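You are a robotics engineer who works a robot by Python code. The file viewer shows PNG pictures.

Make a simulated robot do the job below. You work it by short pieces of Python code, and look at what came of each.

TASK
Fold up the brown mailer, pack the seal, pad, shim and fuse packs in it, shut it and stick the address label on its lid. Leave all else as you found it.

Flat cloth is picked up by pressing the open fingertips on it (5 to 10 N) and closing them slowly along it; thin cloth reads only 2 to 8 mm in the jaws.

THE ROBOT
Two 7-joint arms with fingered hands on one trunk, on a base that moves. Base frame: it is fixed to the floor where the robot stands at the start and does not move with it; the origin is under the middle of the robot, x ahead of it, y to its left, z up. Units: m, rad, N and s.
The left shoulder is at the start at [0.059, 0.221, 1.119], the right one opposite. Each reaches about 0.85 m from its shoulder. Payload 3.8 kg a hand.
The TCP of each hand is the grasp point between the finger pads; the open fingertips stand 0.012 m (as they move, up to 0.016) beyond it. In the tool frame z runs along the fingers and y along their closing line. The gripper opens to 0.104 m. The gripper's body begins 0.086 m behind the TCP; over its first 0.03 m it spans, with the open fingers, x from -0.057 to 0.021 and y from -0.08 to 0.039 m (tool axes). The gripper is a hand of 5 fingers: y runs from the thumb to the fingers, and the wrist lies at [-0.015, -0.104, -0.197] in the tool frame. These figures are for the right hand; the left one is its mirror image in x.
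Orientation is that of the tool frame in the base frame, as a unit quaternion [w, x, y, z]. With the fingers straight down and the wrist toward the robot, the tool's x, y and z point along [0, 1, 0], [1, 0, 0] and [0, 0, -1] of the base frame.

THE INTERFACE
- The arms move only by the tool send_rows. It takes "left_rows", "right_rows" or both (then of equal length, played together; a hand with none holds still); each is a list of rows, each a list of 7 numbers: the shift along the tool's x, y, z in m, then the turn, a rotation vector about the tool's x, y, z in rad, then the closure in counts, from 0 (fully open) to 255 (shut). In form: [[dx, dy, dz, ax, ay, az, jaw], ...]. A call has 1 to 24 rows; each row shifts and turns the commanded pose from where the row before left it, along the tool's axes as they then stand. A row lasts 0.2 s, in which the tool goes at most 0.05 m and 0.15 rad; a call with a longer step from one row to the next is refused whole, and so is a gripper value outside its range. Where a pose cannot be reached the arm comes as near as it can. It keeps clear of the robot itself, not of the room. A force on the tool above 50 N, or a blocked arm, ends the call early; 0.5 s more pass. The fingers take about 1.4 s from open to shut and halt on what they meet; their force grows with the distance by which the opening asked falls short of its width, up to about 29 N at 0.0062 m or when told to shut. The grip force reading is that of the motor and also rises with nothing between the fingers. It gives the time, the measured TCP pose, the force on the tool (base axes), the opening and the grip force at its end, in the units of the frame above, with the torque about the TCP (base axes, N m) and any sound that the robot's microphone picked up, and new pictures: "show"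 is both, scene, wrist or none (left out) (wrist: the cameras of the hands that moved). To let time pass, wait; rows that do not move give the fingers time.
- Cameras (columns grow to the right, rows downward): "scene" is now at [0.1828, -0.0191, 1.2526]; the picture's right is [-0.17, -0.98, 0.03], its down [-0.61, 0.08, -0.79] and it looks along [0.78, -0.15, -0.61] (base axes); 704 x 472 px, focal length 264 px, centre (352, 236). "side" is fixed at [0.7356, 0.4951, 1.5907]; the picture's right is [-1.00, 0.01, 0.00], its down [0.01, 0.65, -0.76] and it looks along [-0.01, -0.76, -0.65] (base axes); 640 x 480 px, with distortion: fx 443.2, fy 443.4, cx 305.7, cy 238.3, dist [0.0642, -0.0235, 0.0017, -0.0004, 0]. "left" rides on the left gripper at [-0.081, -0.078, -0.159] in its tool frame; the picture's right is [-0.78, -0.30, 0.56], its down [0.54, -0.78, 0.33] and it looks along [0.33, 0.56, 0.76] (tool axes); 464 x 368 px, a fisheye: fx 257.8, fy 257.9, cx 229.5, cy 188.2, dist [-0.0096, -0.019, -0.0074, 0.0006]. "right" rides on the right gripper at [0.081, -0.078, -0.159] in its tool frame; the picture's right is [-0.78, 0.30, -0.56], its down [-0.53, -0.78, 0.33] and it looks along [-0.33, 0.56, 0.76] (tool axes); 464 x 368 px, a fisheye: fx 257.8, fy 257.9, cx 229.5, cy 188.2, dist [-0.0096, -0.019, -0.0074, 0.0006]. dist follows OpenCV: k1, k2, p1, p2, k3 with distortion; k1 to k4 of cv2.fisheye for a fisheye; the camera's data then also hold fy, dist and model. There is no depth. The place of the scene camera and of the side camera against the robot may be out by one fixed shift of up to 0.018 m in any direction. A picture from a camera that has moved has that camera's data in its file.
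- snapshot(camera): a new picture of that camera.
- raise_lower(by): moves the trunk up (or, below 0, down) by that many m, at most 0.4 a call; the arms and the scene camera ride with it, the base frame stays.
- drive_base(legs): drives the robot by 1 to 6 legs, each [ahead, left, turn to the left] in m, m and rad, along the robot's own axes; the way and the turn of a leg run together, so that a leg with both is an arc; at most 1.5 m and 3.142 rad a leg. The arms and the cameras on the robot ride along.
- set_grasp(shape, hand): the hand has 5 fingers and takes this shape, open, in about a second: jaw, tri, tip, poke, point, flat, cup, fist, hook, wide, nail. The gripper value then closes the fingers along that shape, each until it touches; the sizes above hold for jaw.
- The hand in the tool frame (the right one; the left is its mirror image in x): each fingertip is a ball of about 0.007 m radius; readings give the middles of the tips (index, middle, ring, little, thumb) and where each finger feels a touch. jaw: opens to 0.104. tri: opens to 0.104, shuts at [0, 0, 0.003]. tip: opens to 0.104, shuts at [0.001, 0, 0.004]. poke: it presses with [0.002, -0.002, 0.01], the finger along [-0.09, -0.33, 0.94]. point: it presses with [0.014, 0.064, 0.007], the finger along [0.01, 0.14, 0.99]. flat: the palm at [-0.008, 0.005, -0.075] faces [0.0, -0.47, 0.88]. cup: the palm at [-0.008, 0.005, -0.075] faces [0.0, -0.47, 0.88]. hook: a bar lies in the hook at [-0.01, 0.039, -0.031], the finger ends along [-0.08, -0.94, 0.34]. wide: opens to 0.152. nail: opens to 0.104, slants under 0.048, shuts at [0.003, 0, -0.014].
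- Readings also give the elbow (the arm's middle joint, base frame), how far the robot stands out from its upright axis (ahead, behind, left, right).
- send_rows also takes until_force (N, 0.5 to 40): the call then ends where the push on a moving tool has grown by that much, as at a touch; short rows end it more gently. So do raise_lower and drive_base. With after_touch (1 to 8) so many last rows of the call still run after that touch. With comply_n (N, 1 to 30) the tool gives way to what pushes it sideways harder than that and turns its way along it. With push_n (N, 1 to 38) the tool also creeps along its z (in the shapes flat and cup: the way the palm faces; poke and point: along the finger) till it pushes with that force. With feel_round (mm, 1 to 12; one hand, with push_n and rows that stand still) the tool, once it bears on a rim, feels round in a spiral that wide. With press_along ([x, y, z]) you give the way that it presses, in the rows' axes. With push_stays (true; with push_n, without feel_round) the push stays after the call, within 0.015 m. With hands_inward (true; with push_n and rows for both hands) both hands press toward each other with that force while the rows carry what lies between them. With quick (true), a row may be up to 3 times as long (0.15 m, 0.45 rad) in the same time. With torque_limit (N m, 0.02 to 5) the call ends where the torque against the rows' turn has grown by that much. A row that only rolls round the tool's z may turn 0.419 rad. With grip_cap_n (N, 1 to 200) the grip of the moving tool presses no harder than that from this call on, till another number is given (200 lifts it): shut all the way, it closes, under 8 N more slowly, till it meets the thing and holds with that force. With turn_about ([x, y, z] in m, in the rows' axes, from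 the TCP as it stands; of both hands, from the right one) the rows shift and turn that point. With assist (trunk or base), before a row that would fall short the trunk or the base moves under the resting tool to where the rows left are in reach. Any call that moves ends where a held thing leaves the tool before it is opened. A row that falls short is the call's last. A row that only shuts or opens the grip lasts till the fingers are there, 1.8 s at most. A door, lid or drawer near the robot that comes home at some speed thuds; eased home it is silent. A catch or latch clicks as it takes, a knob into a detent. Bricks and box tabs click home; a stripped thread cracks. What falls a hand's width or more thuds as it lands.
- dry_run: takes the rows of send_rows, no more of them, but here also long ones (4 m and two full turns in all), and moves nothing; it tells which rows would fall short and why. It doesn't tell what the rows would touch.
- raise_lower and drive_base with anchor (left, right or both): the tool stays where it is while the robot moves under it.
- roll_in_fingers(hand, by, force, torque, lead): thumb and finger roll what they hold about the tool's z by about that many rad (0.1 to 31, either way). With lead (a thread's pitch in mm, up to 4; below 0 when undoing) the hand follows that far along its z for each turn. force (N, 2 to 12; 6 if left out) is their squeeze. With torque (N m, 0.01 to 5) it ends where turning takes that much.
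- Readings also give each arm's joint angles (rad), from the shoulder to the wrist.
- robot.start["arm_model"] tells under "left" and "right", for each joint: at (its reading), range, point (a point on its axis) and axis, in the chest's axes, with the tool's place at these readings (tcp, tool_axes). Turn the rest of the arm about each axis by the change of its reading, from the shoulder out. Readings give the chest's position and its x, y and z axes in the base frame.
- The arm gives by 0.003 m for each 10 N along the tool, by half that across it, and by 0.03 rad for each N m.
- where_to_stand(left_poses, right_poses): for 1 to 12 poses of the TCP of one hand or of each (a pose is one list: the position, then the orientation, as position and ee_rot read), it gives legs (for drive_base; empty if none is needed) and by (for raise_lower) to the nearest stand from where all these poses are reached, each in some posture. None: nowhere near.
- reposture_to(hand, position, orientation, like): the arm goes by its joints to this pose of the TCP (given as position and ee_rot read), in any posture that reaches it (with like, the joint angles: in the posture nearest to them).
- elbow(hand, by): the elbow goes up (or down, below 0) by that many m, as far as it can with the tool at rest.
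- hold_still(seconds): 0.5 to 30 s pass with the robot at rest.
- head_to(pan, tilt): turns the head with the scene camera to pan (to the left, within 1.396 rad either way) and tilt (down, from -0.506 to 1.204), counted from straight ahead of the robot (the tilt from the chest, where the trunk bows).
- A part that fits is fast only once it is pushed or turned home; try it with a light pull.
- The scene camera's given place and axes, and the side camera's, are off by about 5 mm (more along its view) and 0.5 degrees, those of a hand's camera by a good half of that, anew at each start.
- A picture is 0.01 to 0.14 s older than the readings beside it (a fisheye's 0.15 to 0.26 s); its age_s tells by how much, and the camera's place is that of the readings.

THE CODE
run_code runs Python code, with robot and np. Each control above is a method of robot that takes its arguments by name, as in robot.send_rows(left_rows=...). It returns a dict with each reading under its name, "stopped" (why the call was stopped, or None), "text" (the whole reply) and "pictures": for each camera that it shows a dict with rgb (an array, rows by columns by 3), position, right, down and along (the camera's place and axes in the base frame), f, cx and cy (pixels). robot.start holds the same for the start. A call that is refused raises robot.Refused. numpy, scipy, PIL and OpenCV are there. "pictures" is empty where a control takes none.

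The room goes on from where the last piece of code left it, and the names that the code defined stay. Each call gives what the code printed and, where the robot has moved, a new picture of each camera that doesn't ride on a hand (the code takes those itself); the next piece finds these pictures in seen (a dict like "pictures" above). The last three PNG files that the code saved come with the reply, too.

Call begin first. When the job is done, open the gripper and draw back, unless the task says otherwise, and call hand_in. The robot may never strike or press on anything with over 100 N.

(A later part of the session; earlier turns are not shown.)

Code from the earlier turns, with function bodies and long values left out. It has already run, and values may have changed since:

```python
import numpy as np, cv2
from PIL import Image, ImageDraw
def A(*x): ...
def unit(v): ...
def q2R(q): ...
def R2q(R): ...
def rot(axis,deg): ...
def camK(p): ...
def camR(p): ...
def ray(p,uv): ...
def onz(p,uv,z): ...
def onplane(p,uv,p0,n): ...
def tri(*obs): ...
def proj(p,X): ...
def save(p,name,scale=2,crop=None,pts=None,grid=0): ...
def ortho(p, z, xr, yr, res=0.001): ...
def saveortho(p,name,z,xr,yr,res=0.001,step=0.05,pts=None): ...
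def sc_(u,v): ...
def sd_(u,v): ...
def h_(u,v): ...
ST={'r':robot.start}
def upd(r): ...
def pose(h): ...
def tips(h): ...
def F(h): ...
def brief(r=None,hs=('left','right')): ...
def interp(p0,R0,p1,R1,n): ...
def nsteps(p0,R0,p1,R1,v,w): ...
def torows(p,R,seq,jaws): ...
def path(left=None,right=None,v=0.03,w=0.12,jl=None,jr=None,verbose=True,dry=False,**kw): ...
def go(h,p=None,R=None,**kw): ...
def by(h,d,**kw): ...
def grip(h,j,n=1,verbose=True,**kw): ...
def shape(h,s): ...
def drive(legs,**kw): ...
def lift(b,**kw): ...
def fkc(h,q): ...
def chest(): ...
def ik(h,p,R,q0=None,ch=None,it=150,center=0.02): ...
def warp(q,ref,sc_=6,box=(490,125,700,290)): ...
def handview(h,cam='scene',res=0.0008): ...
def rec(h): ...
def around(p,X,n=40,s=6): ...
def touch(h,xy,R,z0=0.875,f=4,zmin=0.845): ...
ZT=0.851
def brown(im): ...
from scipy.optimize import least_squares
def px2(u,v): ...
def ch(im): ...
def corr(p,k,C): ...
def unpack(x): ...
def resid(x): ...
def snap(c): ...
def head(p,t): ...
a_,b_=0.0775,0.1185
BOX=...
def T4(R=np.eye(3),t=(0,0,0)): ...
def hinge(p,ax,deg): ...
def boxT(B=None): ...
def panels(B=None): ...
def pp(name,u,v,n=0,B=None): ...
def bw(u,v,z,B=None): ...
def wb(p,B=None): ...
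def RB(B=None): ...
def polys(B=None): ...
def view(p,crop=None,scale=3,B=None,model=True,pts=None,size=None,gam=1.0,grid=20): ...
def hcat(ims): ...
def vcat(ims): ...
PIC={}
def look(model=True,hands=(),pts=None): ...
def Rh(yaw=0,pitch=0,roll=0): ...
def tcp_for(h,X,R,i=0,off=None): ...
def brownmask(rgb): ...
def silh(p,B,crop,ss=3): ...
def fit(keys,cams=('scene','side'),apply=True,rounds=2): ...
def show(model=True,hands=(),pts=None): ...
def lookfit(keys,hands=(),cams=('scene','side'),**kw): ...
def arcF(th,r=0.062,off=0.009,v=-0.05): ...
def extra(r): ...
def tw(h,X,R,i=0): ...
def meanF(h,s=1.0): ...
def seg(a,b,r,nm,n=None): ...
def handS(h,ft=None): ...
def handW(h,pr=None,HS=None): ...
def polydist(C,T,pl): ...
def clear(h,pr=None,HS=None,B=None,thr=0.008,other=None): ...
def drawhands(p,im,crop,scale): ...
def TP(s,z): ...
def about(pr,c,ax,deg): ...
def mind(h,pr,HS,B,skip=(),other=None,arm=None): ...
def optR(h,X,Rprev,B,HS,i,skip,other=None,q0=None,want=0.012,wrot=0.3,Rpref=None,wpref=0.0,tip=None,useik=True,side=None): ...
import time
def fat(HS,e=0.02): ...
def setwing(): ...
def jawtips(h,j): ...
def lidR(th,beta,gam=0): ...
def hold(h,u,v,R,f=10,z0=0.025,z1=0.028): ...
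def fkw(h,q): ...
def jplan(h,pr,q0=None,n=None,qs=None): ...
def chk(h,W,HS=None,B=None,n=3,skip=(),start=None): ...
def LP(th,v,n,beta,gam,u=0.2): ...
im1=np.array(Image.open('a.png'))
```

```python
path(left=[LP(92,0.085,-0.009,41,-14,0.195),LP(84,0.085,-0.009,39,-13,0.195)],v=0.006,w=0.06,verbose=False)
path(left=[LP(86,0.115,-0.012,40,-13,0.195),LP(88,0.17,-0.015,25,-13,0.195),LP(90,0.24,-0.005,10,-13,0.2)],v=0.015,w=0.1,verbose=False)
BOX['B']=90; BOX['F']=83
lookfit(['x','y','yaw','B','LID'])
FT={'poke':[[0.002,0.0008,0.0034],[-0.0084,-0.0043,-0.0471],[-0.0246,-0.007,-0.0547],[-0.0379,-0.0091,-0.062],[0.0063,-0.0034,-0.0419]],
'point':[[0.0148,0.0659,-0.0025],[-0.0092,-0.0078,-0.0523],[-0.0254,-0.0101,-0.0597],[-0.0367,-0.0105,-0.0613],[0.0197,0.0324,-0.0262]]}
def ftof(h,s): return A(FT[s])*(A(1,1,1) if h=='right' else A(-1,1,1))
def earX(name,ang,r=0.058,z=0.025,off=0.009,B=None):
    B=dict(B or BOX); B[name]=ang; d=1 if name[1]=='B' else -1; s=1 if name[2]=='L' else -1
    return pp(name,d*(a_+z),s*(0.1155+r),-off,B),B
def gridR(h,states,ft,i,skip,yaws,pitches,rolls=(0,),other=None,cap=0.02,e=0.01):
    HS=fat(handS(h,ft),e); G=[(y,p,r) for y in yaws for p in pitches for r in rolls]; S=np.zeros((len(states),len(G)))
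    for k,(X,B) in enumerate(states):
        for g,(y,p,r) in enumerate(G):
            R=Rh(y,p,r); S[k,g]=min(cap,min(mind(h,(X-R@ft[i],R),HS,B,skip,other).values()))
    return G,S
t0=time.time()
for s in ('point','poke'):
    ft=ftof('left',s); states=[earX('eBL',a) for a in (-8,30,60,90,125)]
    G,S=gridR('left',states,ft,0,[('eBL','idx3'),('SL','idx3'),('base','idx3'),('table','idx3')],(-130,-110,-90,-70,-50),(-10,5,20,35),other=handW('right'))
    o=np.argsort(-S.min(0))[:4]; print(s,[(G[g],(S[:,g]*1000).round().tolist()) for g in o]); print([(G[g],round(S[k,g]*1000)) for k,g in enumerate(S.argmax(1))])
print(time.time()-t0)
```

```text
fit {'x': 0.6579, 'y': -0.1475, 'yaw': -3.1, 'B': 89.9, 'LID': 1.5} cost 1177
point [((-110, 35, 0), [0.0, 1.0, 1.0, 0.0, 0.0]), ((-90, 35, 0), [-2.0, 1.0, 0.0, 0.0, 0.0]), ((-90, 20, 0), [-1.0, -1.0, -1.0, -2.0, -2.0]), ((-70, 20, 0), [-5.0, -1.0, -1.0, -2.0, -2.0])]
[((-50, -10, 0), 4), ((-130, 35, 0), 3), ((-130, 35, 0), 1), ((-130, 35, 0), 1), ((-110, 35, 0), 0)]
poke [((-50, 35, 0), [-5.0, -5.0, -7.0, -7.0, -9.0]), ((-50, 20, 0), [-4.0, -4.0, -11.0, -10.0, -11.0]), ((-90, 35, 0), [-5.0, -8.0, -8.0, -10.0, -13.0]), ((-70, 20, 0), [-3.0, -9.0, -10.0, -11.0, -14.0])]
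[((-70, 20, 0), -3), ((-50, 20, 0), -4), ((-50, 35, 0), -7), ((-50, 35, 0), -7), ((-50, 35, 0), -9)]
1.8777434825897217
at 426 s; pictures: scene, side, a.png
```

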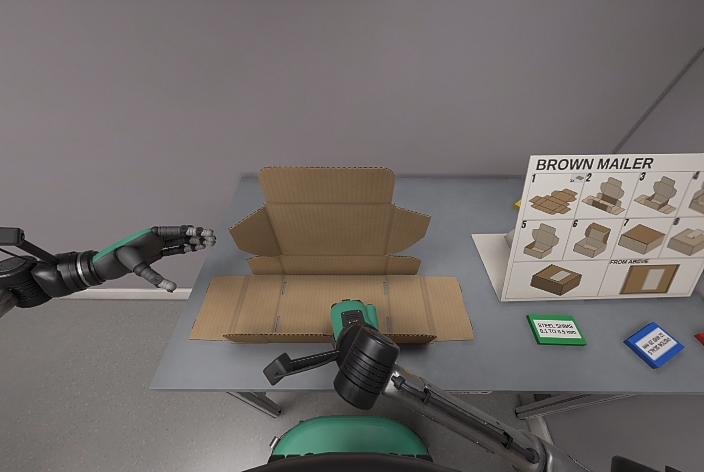

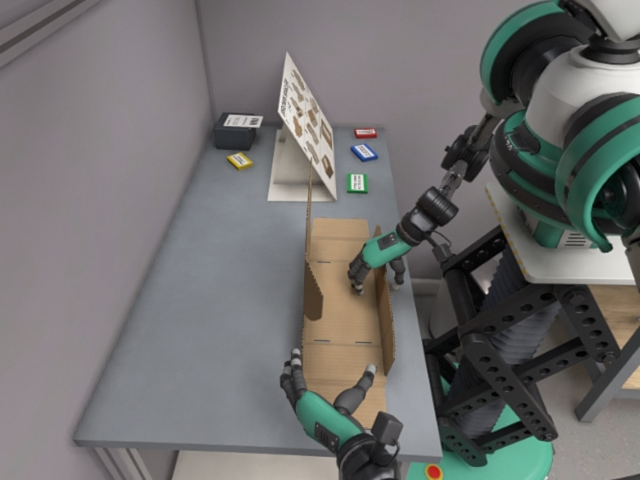

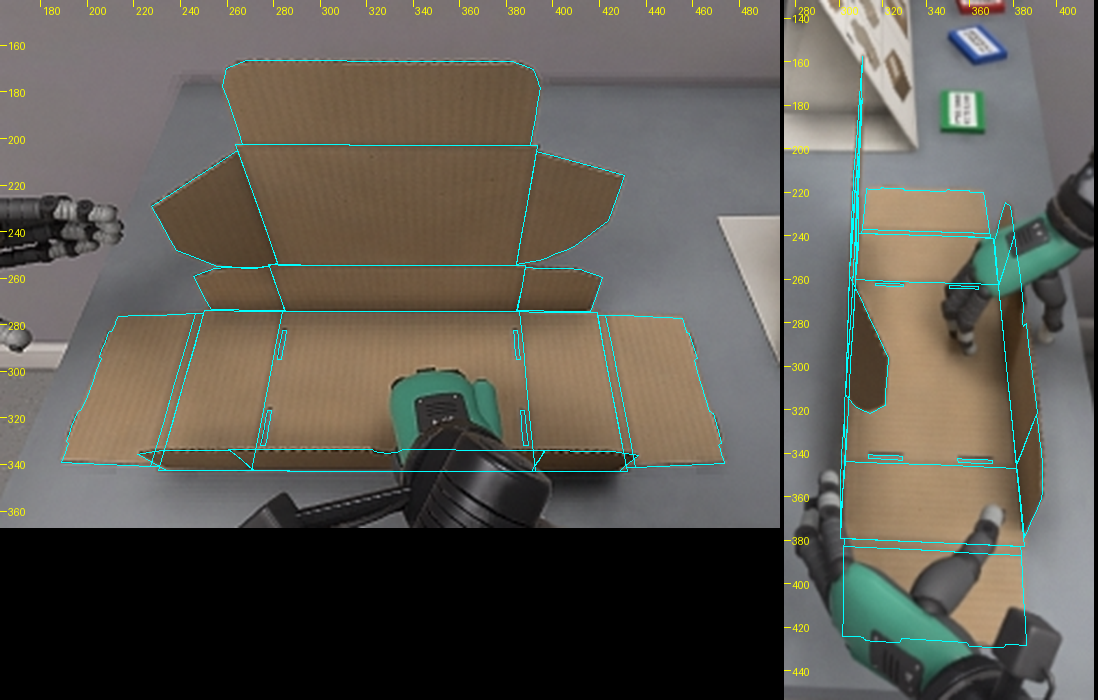

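```python
ft=ftof('left','point'); HS=handS('left',ft)
states=[earX('eBL',a,z=0.036) for a in (-8,30,60,90,125)]
G,S=gridR('left',states,ft,0,[('eBL','idx3'),('eBL','idx2')],(-130,-115,-100,-85,-70,-55),(5,15,25,35),other=handW('right'))
for g in np.argsort(-S.min(0))[:8]: print(G[g],(S[:,g]*1000).round())
for y,p in ((-100,25),(-85,25)):
  for X,B in states:
    R=Rh(y,p); pr=(X-R@ft[0],R); s=ik('left',*pr,q0=[0.6,0.4,-0.4,1,1.7,-1,-1.5]); print(y,p,B['eBL'],clear('left',pr,HS,B,thr=0.012),s[0].round(2),round(s[1],3))
```

```text
(-100, 35, 0) [11. 12. 11. 11.  9.]
(-85, 35, 0) [ 8. 11. 11. 11. 11.]
(-70, 25, 0) [ 6. 12. 16. 18. 14.]
(-70, 35, 0) [ 6. 11. 11. 11. 11.]
(-55, 35, 0) [ 5.  9. 11. 11. 11.]
(-55, 25, 0) [ 5.  9. 14. 18. 17.]
(-55, 15, 0) [ 5.  8. 11. 12. 11.]
(-85, 25, 0) [ 8. 14. 17. 18.  3.]
-100 25 -8 eBL:idx2 -1,idx3 0,idx1 10 | other:idx2-idx1 197 [ 0.97  0.42 -0.54  0.25  1.66 -1.77 -2.15] 0.001
-100 25 30 eBL:idx3 -1,idx2 0 | other:idx2-idx1 177 [ 0.67  0.65 -0.6   0.82  1.9  -1.66 -1.94] 0.0
-100 25 60 eBL:idx3 0,idx2 0 | other:idx2-idx1 151 [ 0.53  0.71 -0.55  1.05  1.92 -1.59 -1.85] 0.0
-100 25 90 eBL:idx2 -1,idx3 -1 | other:idx2-idx1 121 [ 0.45  0.71 -0.52  1.19  1.91 -1.53 -1.78] 0.0
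-100 25 125 B:ring1 10,ring2 11 | WL:palm -6,mid1 -1,ring1 8 | eBL:idx2 -1,idx3 -1,idx1 9 | other:idx2-idx1 91 [ 0.46  0.66 -0.54  1.22  1.87 -1.49 -1.73] 0.0
-85 25 -8 eBL:idx2 -2,idx3 0,idx1 8 | other:idx2-idx1 197 [ 0.52  0.64 -0.36  0.95  1.83 -1.5  -1.77] 0.0
-85 25 30 eBL:idx3 -1,idx2 0 | other:idx2-idx1 177 [ 0.33  0.71 -0.28  1.18  1.86 -1.46 -1.71] 0.0
-85 25 60 eBL:idx3 0,idx2 0 | other:idx2-idx1 152 [ 0.2   0.73 -0.23  1.34  1.85 -1.41 -1.66] 0.0
-85 25 90 eBL:idx3 -1,idx2 0 | other:idx2-idx1 121 [ 0.13  0.71 -0.22  1.45  1.82 -1.36 -1.61] 0.0
-85 25 125 WL:palm 3,ring1 8,mid1 9 | eBL:idx2 -1,idx3 -1 | other:idx2-idx1 91 [ 0.16  0.68 -0.27  1.49  1.78 -1.3  -1.55] 0.0
at 426 s; pictures: none, as the robot has not moved
```

```python
by('left',RB()@A(-0.01,0.05,0.03),verbose=False)
shape('left','point'); ft=A(ST['r']['left_fingertips']); print(ft)
R=Rh(-80,26)
pre=(bw(0.10,0.225,0.07)-R@ft[0],R)
W,s=jplan('left',(pre[0]+A(-0.02,0.03,0.05),R),q0=[0.5,0.64,-0.36,0.95,1.83,-1.5,-1.77]); W.append(pre)
W.append((earX('eBL',-10,z=0.036)[0]-R@ft[0],R))
chk('left',W)
EP=[(a,(earX('eBL',a,z=0.036)[0]-Rh(y,26)@ft[0],Rh(y,26))) for a,y in ((0,-80),(15,-80),(30,-78),(45,-76),(60,-74),(75,-72),(90,-70),(105,-68),(122,-68))]
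r=path(left=W+[e[1] for e in EP],dry=True)
if 'every row' in r['text']:
    path(left=W[:-2],w=0.14,verbose=False); path(left=W[-2:],v=0.015)
    path(left=[e[1] for e in EP[:5]],v=0.006,verbose=False); print(meanF('left'),wb(tips('left')[0]))
    BOX['eBL']=55
    lookfit(['x','y','yaw','B'],hands=('left','right'))
```

```text
[[-0.0141  0.0656 -0.001 ]
 [ 0.0101 -0.0067 -0.0544]
 [ 0.024  -0.0116 -0.0573]
 [ 0.0379 -0.0105 -0.0619]
 [-0.0173  0.0338 -0.0268]]
closest: [('eBL', 8, 7), ('IL', 25, 7), ('table', 26, 7), ('SL', 31, 7), ('TL', 32, 7)]
every row is in reach
left fingertips at the last pose, as now bent (base frame): [[0.688, -0.058, 0.889], [0.682, 0.034, 0.906], [0.695, 0.044, 0.906], [0.706, 0.049, 0.911], [0.671, -0.02, 0.898]]
  >> right_still pressing with: 18
  >> right_touch: [-, [-0.0091, 0.0378, 0.012], -, -, -]
L [0.772  0.0779 0.8589] err [0.0015 0.     0.0001] ang 0.3 F [0.0, -0.3, 0.5] gap 0.0962 gf 0.1
(array([ 0.88,  0.41, -0.5 ]), [[-0.019, 0.0683, 0.0051], None, None, None, None]) [0.0304 0.1551 0.0349]
fit {'x': 0.6577, 'y': -0.1474, 'yaw': -3.1, 'B': 91.3} cost 965
at 440 s; pictures: scene, side, a.png, b.png
```

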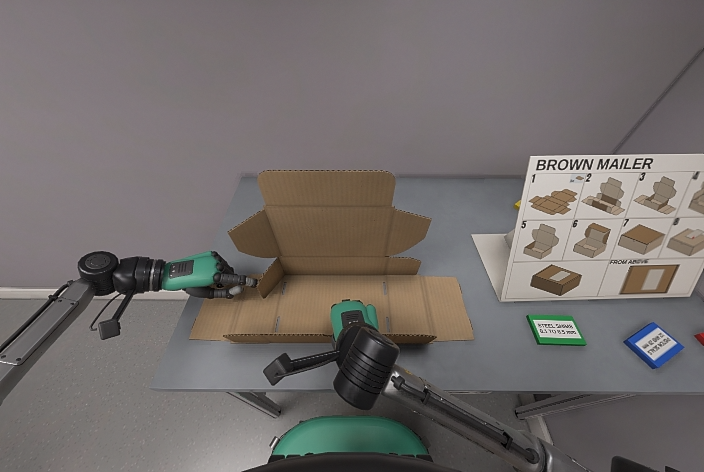

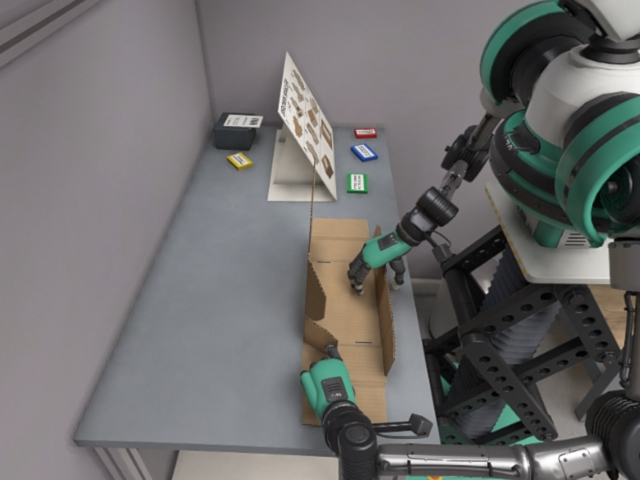

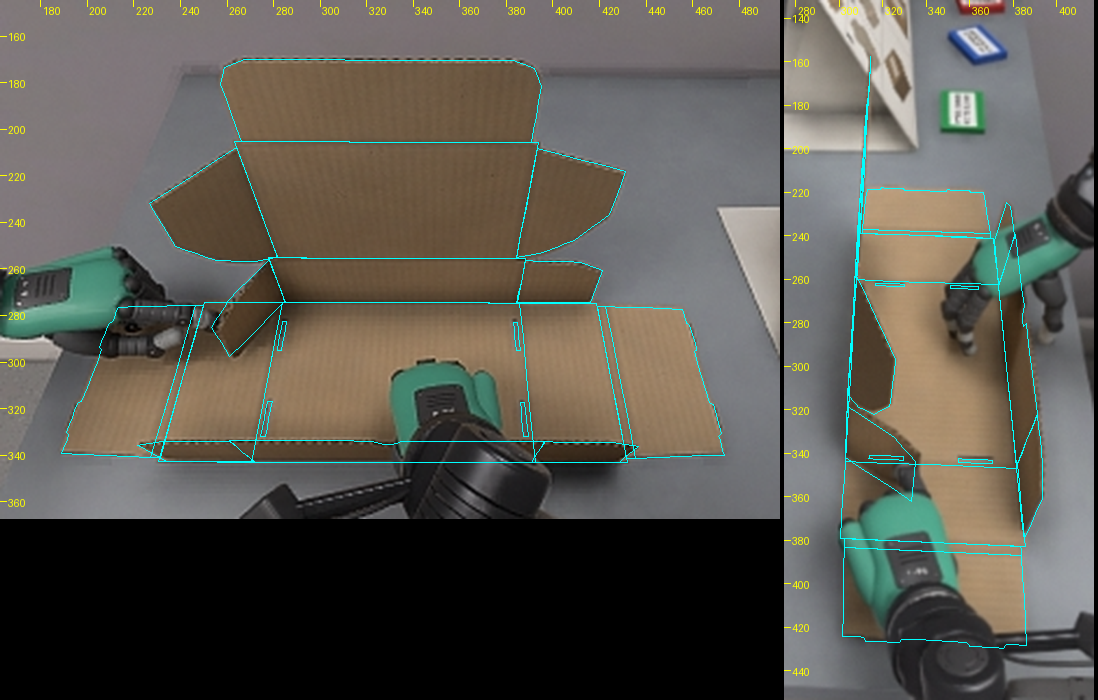

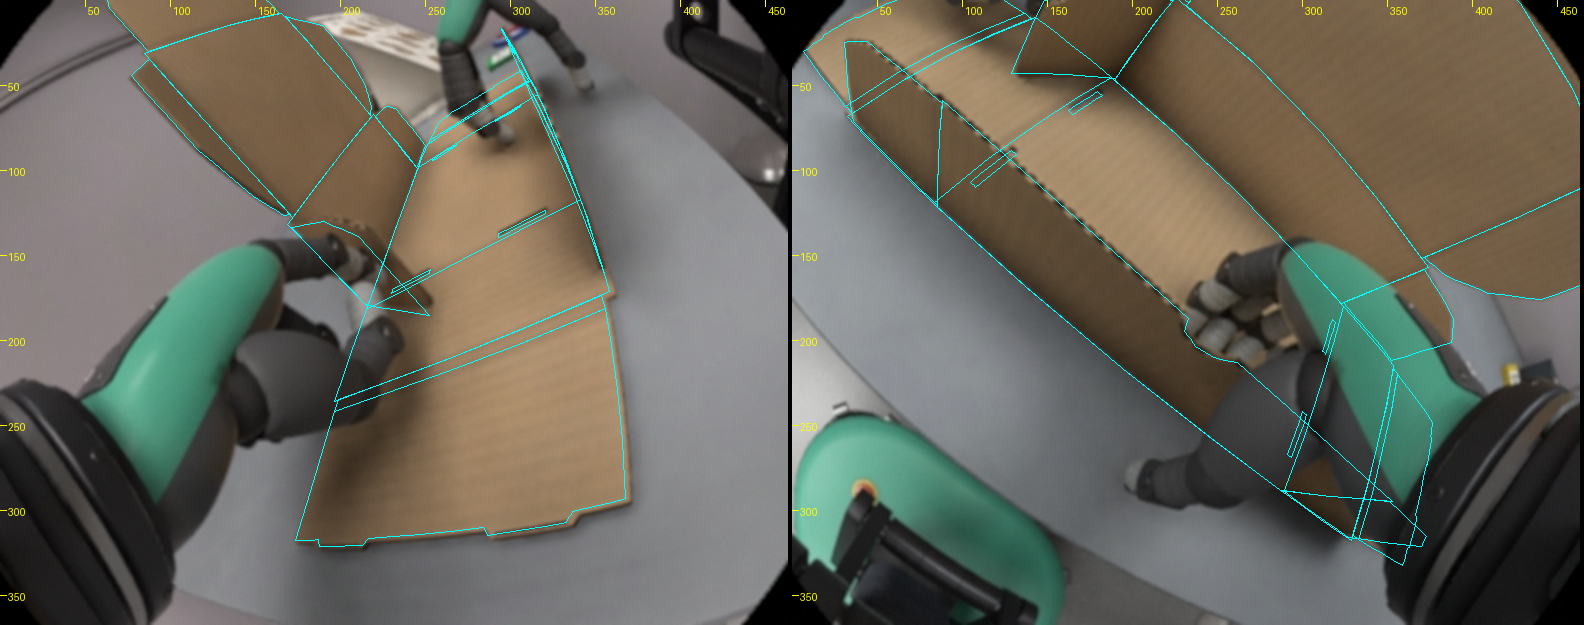

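```python
path(left=[e[1] for e in EP[5:]],v=0.006,verbose=False); print(meanF('left'),wb(tips('left')[0]))
path(left=[EP[7][1],EP[6][1],EP[5][1]],v=0.008,verbose=False); print(meanF('left',0.5))
by('left',RB()@A(-0.01,0.04,0.02),verbose=False)
BOX['eBL']=95
lookfit(['x','y','yaw','B'],hands=('left','right'))
```

```text
(array([-0.35,  0.97,  0.3 ]), [[-0.01, 0.0691, 0.0053], None, None, None, None]) [0.0234 0.0938 0.0359]
(array([ 0.07,  0.12, -0.46]), None)
fit {'x': 0.6576, 'y': -0.1475, 'yaw': -3.1, 'B': 88.4} cost 1017
at 448 s; pictures: scene, side, a.png, b.png
```

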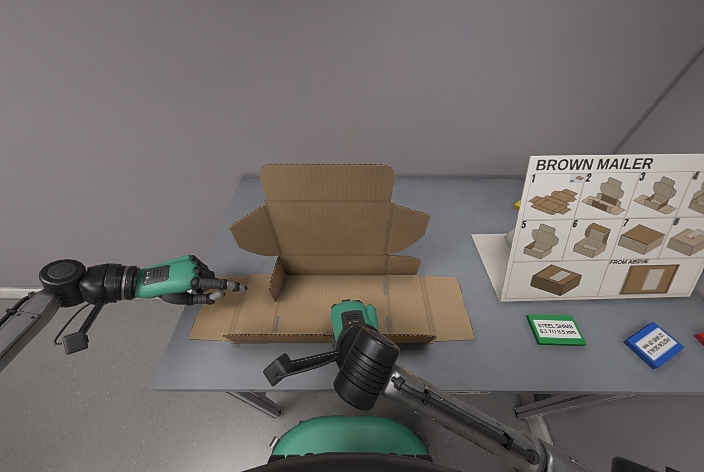

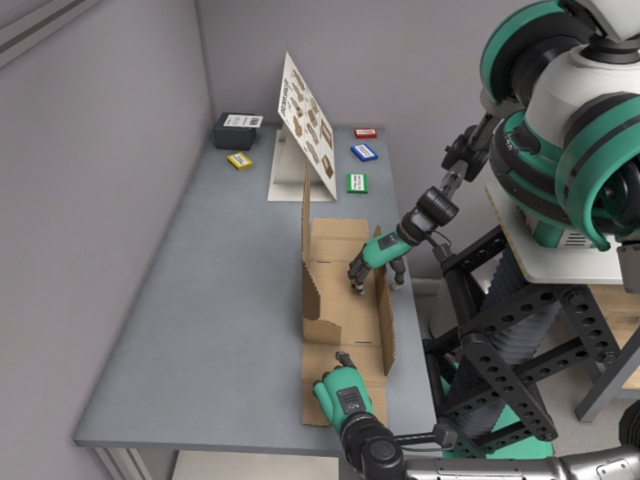

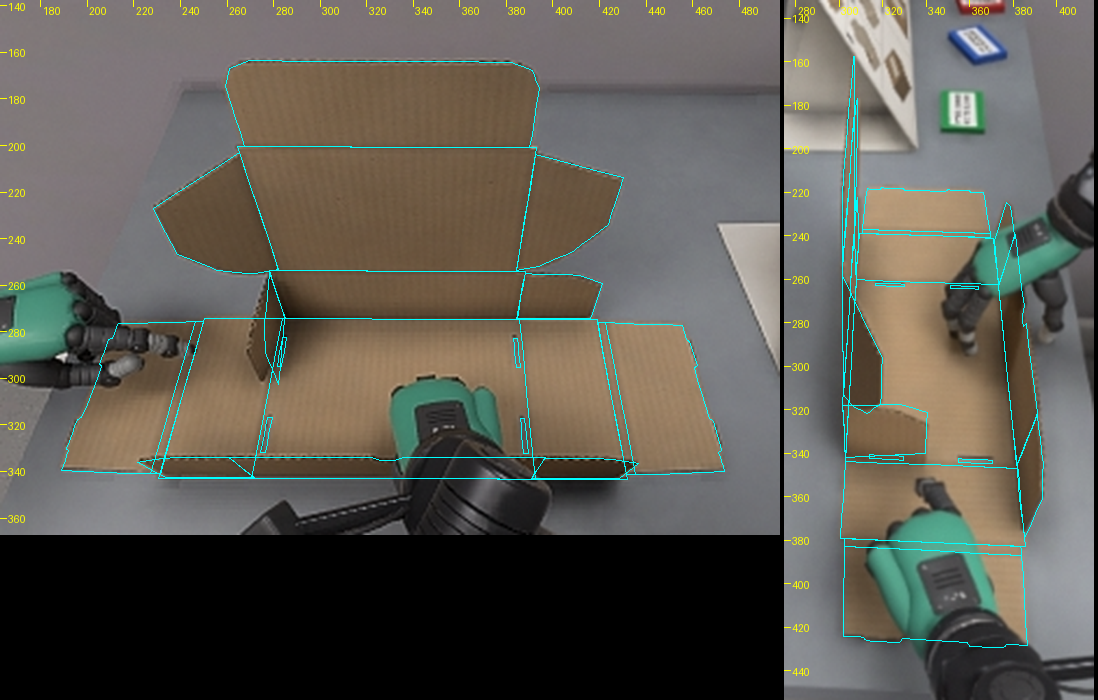

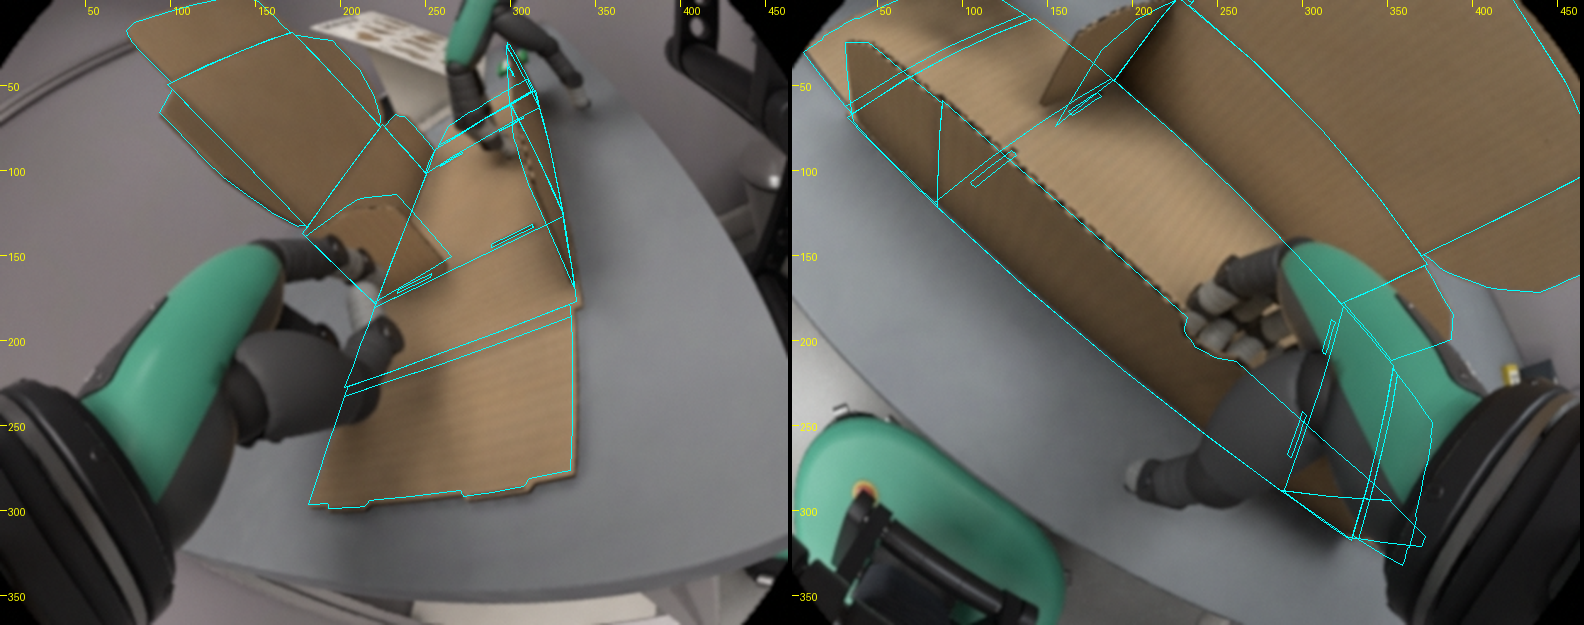

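```python
def solve(keys,obs,apply=True):
    x0=A([BOX[k] for k in keys]); sc_=A([0.001 if k in 'xyz' else 1 for k in keys])
    def f(x):
        B=dict(BOX); B.update(zip(keys,x0+x*sc_)); return np.concatenate([proj(PIC[c],pp(n,u,v,0,B))[0]-A(uv) for n,u,v,c,uv in obs]+[0.01*x])
    s=least_squares(f,np.zeros(len(keys))); o={k:round(float(v),4) for k,v in zip(keys,x0+s.x*sc_)}; print(o,s.fun.round(1))
    if apply: BOX.update(o)
solve(['eBL'],[('eBL',a_+0.002,0.1885,'scene',(274.6,300.8))])
def earpose(h,name,a,y,p=26,z=0.036,r=0.058):
    R=Rh(y,p); return (earX(name,a,r=r,z=z)[0]-R@ft[0],R)
print(clear('left',earpose('left','eBL',133,-64),B=dict(BOX,eBL=133)))
path(left=[earpose('left','eBL',a,y) for a,y in ((75,-72),(90,-70),(105,-68),(120,-66),(133,-64))],v=0.008,verbose=False); print(meanF('left',0.7))
path(left=[earpose('left','eBL',a,y) for a,y in ((115,-66),(95,-70),(75,-72))],v=0.01,verbose=False)
by('left',RB()@A(-0.01,0.05,0.03),verbose=False)
BOX['eBL']=94
states=[earX('eFL',a,z=0.036) for a in (-10,30,60,90,133)]
G,S=gridR('left',states,ft,0,[('eFL','idx3'),('eFL','idx2')],(-100,-85,-70,-55,-40),(5,15,25,35),other=handW('right'))
for g in np.argsort(-S.min(0))[:5]: print(G[g],(S[:,g]*1000).round())
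look()
```

```text
{'eBL': 82.0921} [-0.2  1.7 -0.1]
eBL:idx3 1,idx2 2 | other:idx2-idx1 88
(array([-0.44,  0.67, -0.38]), [[-0.0113, 0.0686, 0.0044], None, None, None, None])
(-70, 35, 0) [ 8. 16. 19. 20. 15.]
(-70, 25, 0) [ 7. 13. 17. 18. 13.]
(-85, 35, 0) [ 6. 14. 19. 20. 19.]
(-85, 25, 0) [ 6. 11. 16. 19. 17.]
(-55, 15, 0) [ 6. 10. 12. 12.  6.]
at 455 s; pictures: scene, side, a.png
```

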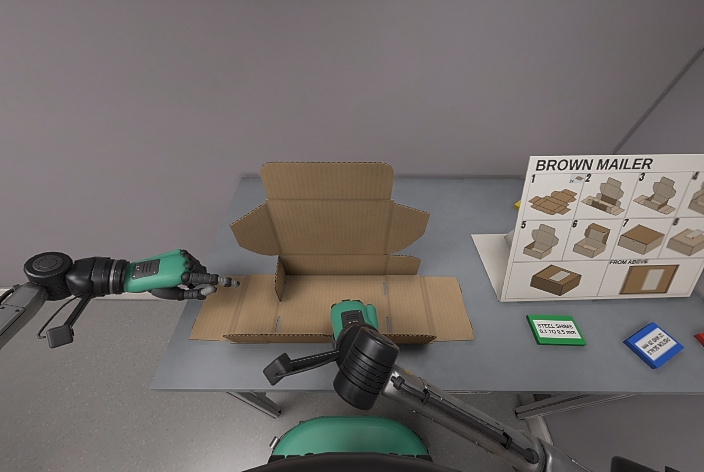

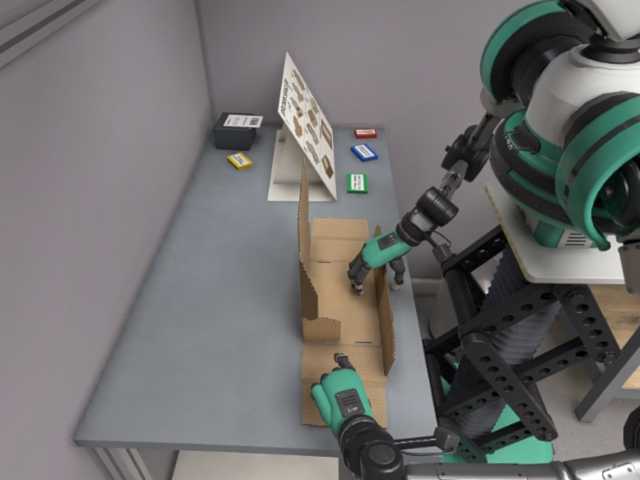

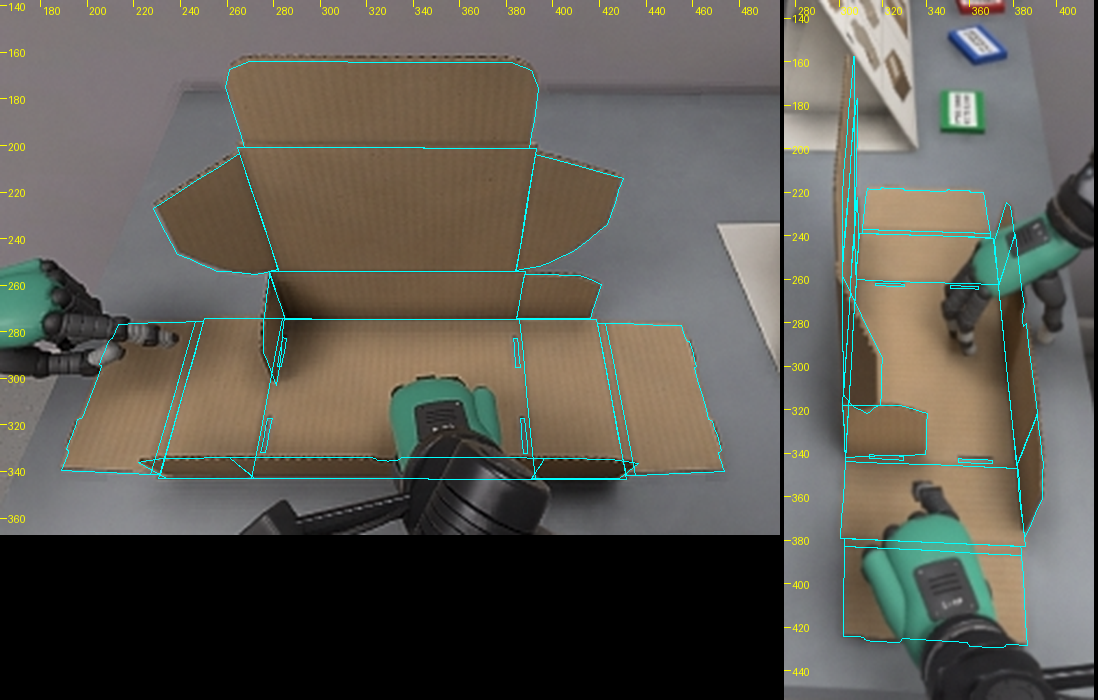

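```python
BOX['B']=87
R=Rh(-80,28)
W=[(bw(-0.02,0.235,0.075)-R@ft[0],R),(bw(-0.12,0.23,0.06)-R@ft[0],R),earpose('left','eFL',-18,-80,28)]
chk('left',W)
EP=[earpose('left','eFL',a,y,28) for a,y in ((0,-80),(15,-80),(30,-80),(45,-80),(60,-80),(75,-80),(90,-82),(105,-85),(120,-88),(133,-90))]
print(clear('left',EP[-1],B=dict(BOX,eFL=133)))
r=path(left=W+EP,dry=True)
if 'every row' in r['text']:
    path(left=W,v=0.02,verbose=False)
    path(left=EP,v=0.006,verbose=False); print(meanF('left',0.7))
    path(left=EP[::-1][1:5],v=0.01,verbose=False)
    by('left',RB()@A(0.0,0.05,0.03),verbose=False)
    BOX['eFL']=93; BOX['F']=88
    lookfit(['x','y','yaw','B'],hands=('left','right'))
```

```text
closest: [('eFL', 13, 2), ('table', 17, 2), ('IL', 28, 2), ('SL', 33, 2), ('TL', 37, 2)]
eFL:idx3 1,idx2 3 | other:idx3-idx1 76
every row is in reach
left fingertips at the last pose, as now bent (base frame): [[0.629, -0.062, 0.893], [0.658, 0.025, 0.91], [0.673, 0.028, 0.914], [0.685, 0.03, 0.918], [0.627, -0.02, 0.901]]
(array([0.66, 0.93, 0.45]), [[-0.0177, 0.0675, 0.005], None, None, None, None])
fit {'x': 0.6572, 'y': -0.1474, 'yaw': -3.1, 'B': 87.1} cost 1143
at 470 s; pictures: scene, side, a.png, b.png
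```

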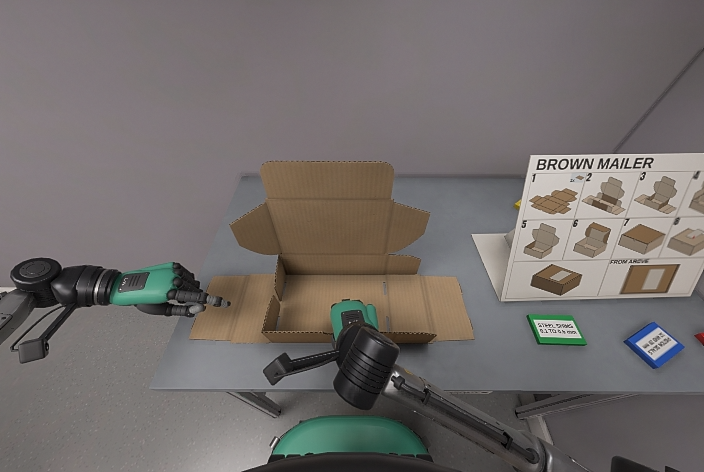

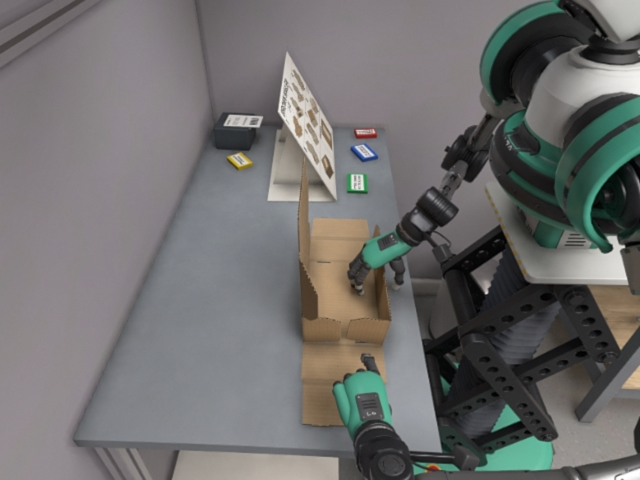

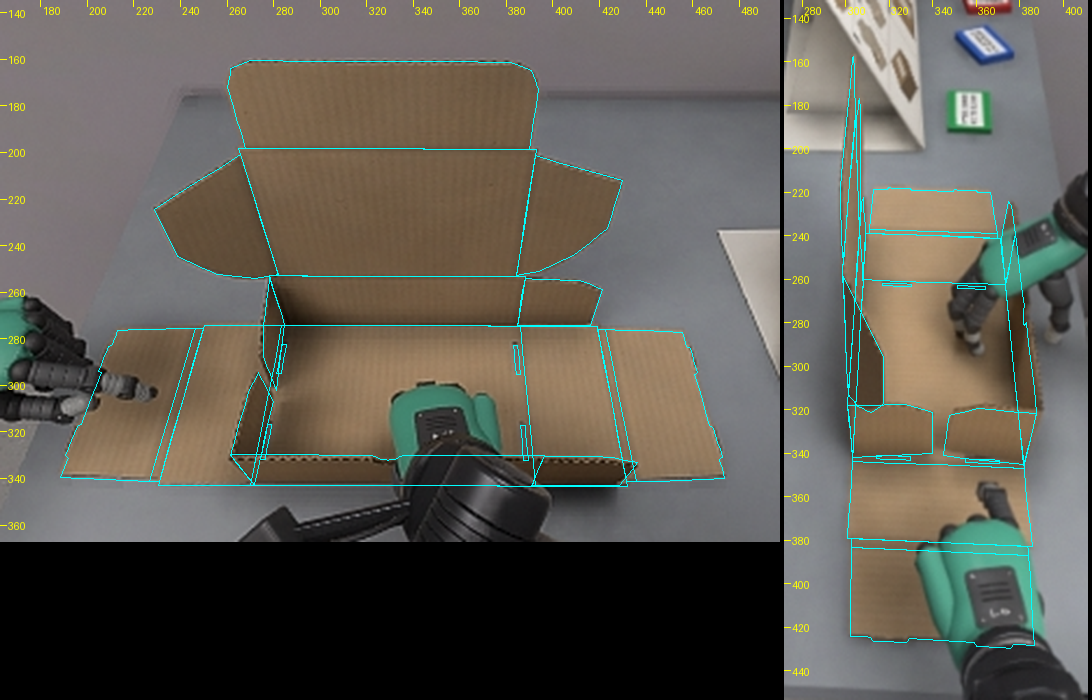

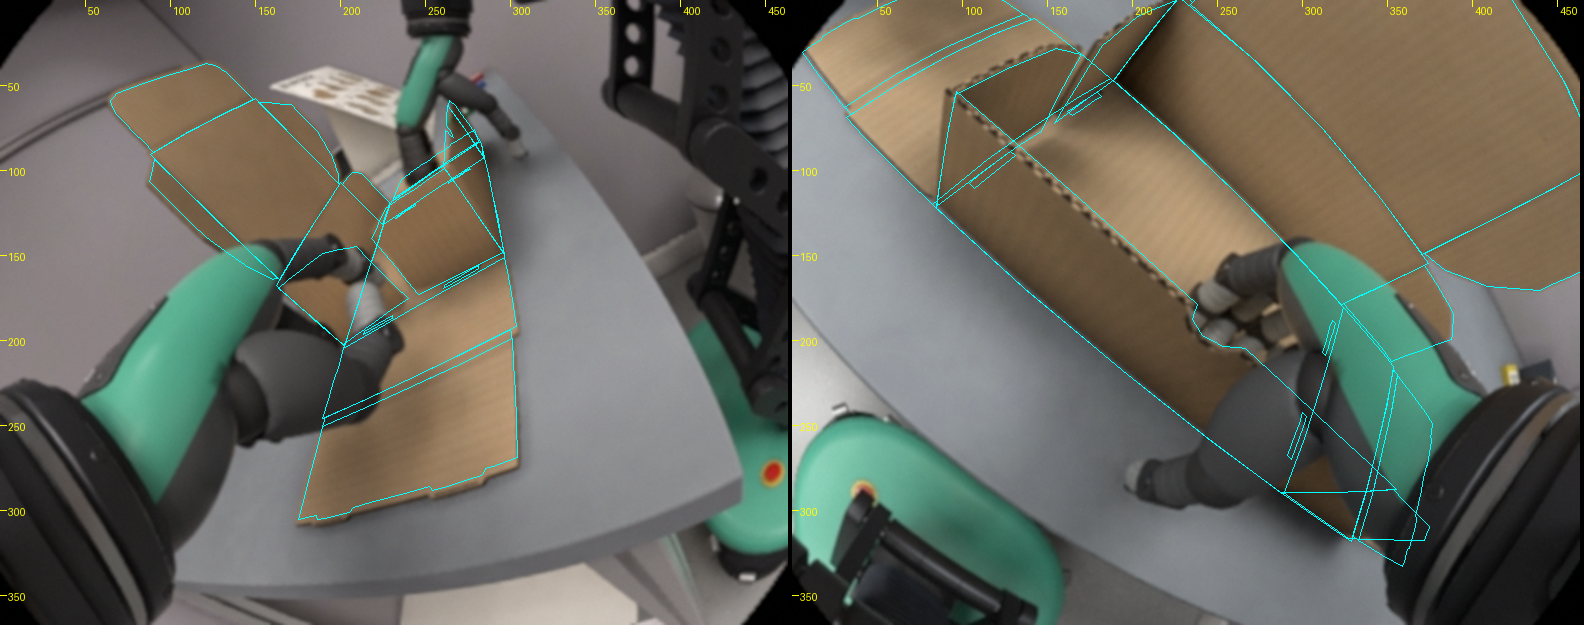

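```python
BOX['F']=85; BOX['eFL']=95
s1=PIC['scene']; s2=PIC['side']
print('edge',[onz(s1,uv,ZT) for uv in ((152,389),(300,391),(480,393),(700,394))],[onz(s2,uv,ZT) for uv in ((442,457),(418,330),(400,220))])
print('card',tri((s1,(502,301)),(s2,(336,200))),tri((s1,(529,154)),(s2,(278,111))))
by('left',RB()@A(-0.02,0.04,0.06),verbose=False)
by('right',[0,0,0.035],verbose=False,v=0.01)
go('right',bw(-a_+0.002,-0.02,0.048),Rh(0,0),v=0.008)
print(clear('right'))
grip('right',255,grip_cap_n=10); print(wb(tips('right')))
BOX['F']=89
lookfit(['x','y','yaw','B'],hands=('right',))
```

```text
edge [array([0.5185, 0.1706, 0.851 ]), array([ 0.5016, -0.0879,  0.851 ]), array([ 0.4819, -0.4019,  0.851 ]), array([ 0.4598, -0.7872,  0.851 ])] [array([0.5199, 0.1796, 0.851 ]), array([ 0.507 , -0.0671,  0.851 ]), array([ 0.4826, -0.4239,  0.851 ])]
card (array([ 0.6475, -0.5097,  0.8552]), [0.0009, 0.0009]) (array([ 0.7978, -0.5036,  1.1193]), [0.0003, 0.0003])
R [ 0.5806 -0.1621  0.8988] err [-0.0001  0.0012 -0.0002] ang 0.3 F [-0.2, 0.6, -0.2] gap 0.0661 gf 0.2
other:cam-idx2 177
R [0.5807, -0.1621, 0.8987] F [-0.2, -0.5, 0.5] gap 0.0 gf 10.1 jaw q [0.12, 0.316, -1.077, 2.22, -0.351, -1.677, 1.035]
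  >> left_mean force: [-0.03, -0.06, 0.03]
  >> right_mean force: [0.03, 0.17, 0.14]
  >> right_touch: [[0.0061, -0.0033, 0.0045], [-0.0106, -0.0032, 0.0045], [-0.0278, -0.0031, 0.0024], -, [-0.0003, -0.0061, 0.0032]]
[[-0.0731 -0.0128  0.0437]
 [-0.0726 -0.0294  0.0443]
 [-0.0738 -0.0465  0.0467]
 [-0.0726 -0.0616  0.0594]
 [-0.0872 -0.019   0.0446]]
fit {'x': 0.6575, 'y': -0.1477, 'yaw': -3.2, 'B': 87.3} cost 957
at 476 s; pictures: scene, side, a.png, b.png
```

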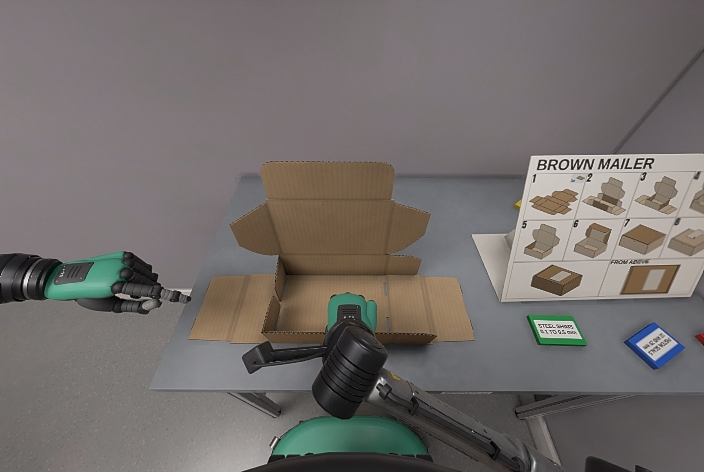

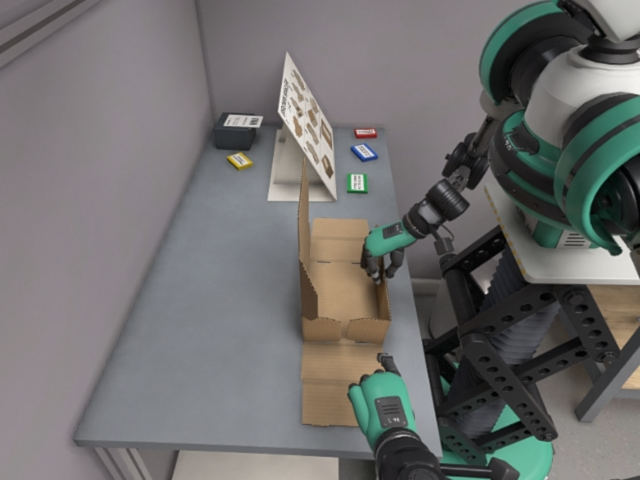

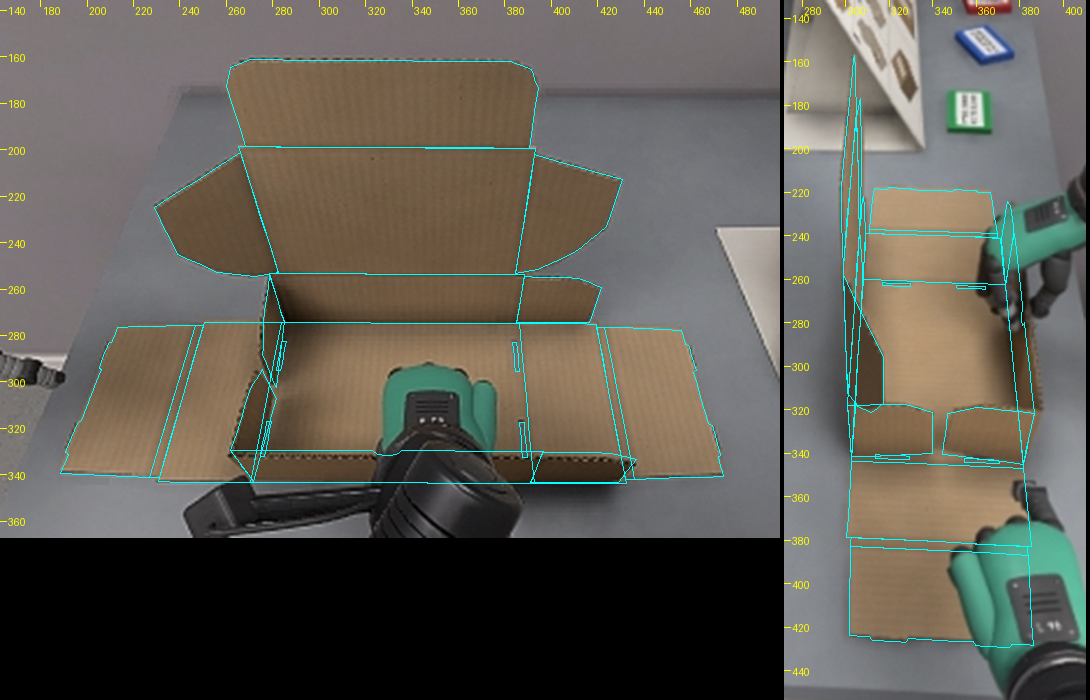

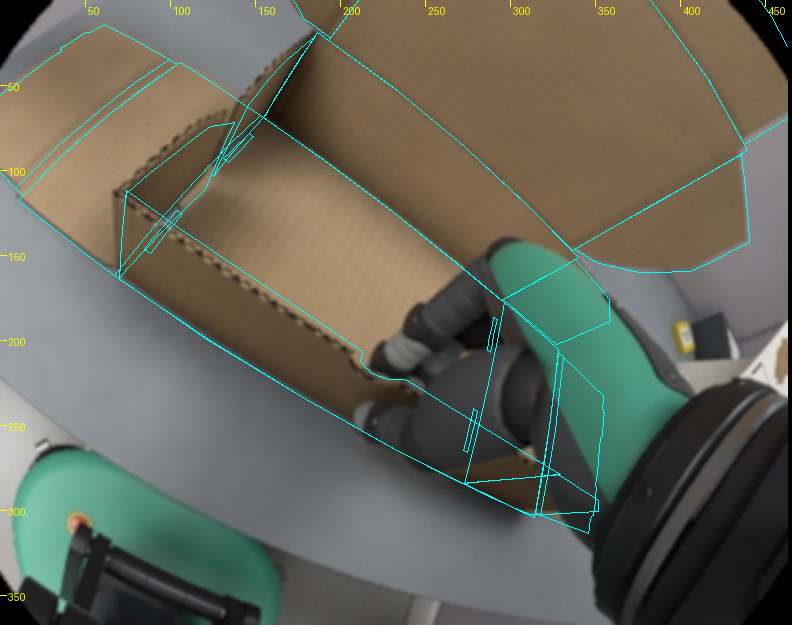

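```python
p0=pose('right')[0]
drive([[-0.10,0.02,0]],until_force=10)
d=pose('right')[0]-p0; print(d,F('right'))
BOX['x']+=d[0]; BOX['y']+=d[1]; BOX['F']=86
lookfit(['x','y','yaw','B'],hands=('right',))
```

```text
>> right_touch: [[0.0074, -0.0014, 0.0048], [-0.011, -0.0039, 0.0035], [-0.0261, -0.0058, 0.001], -, [0.0, -0.0051, 0.0032]]
base [0.194, -0.137, -0.054] [0.376, 0.34, 0.564, 0.359]
[-0.099   0.0239  0.0008] [ 0.4  0.2 -0.9]
fit {'x': 0.5598, 'y': -0.1329, 'yaw': -10.5, 'B': 86.6} cost 593
at 478 s; pictures: scene, side, a.png, b.png
```

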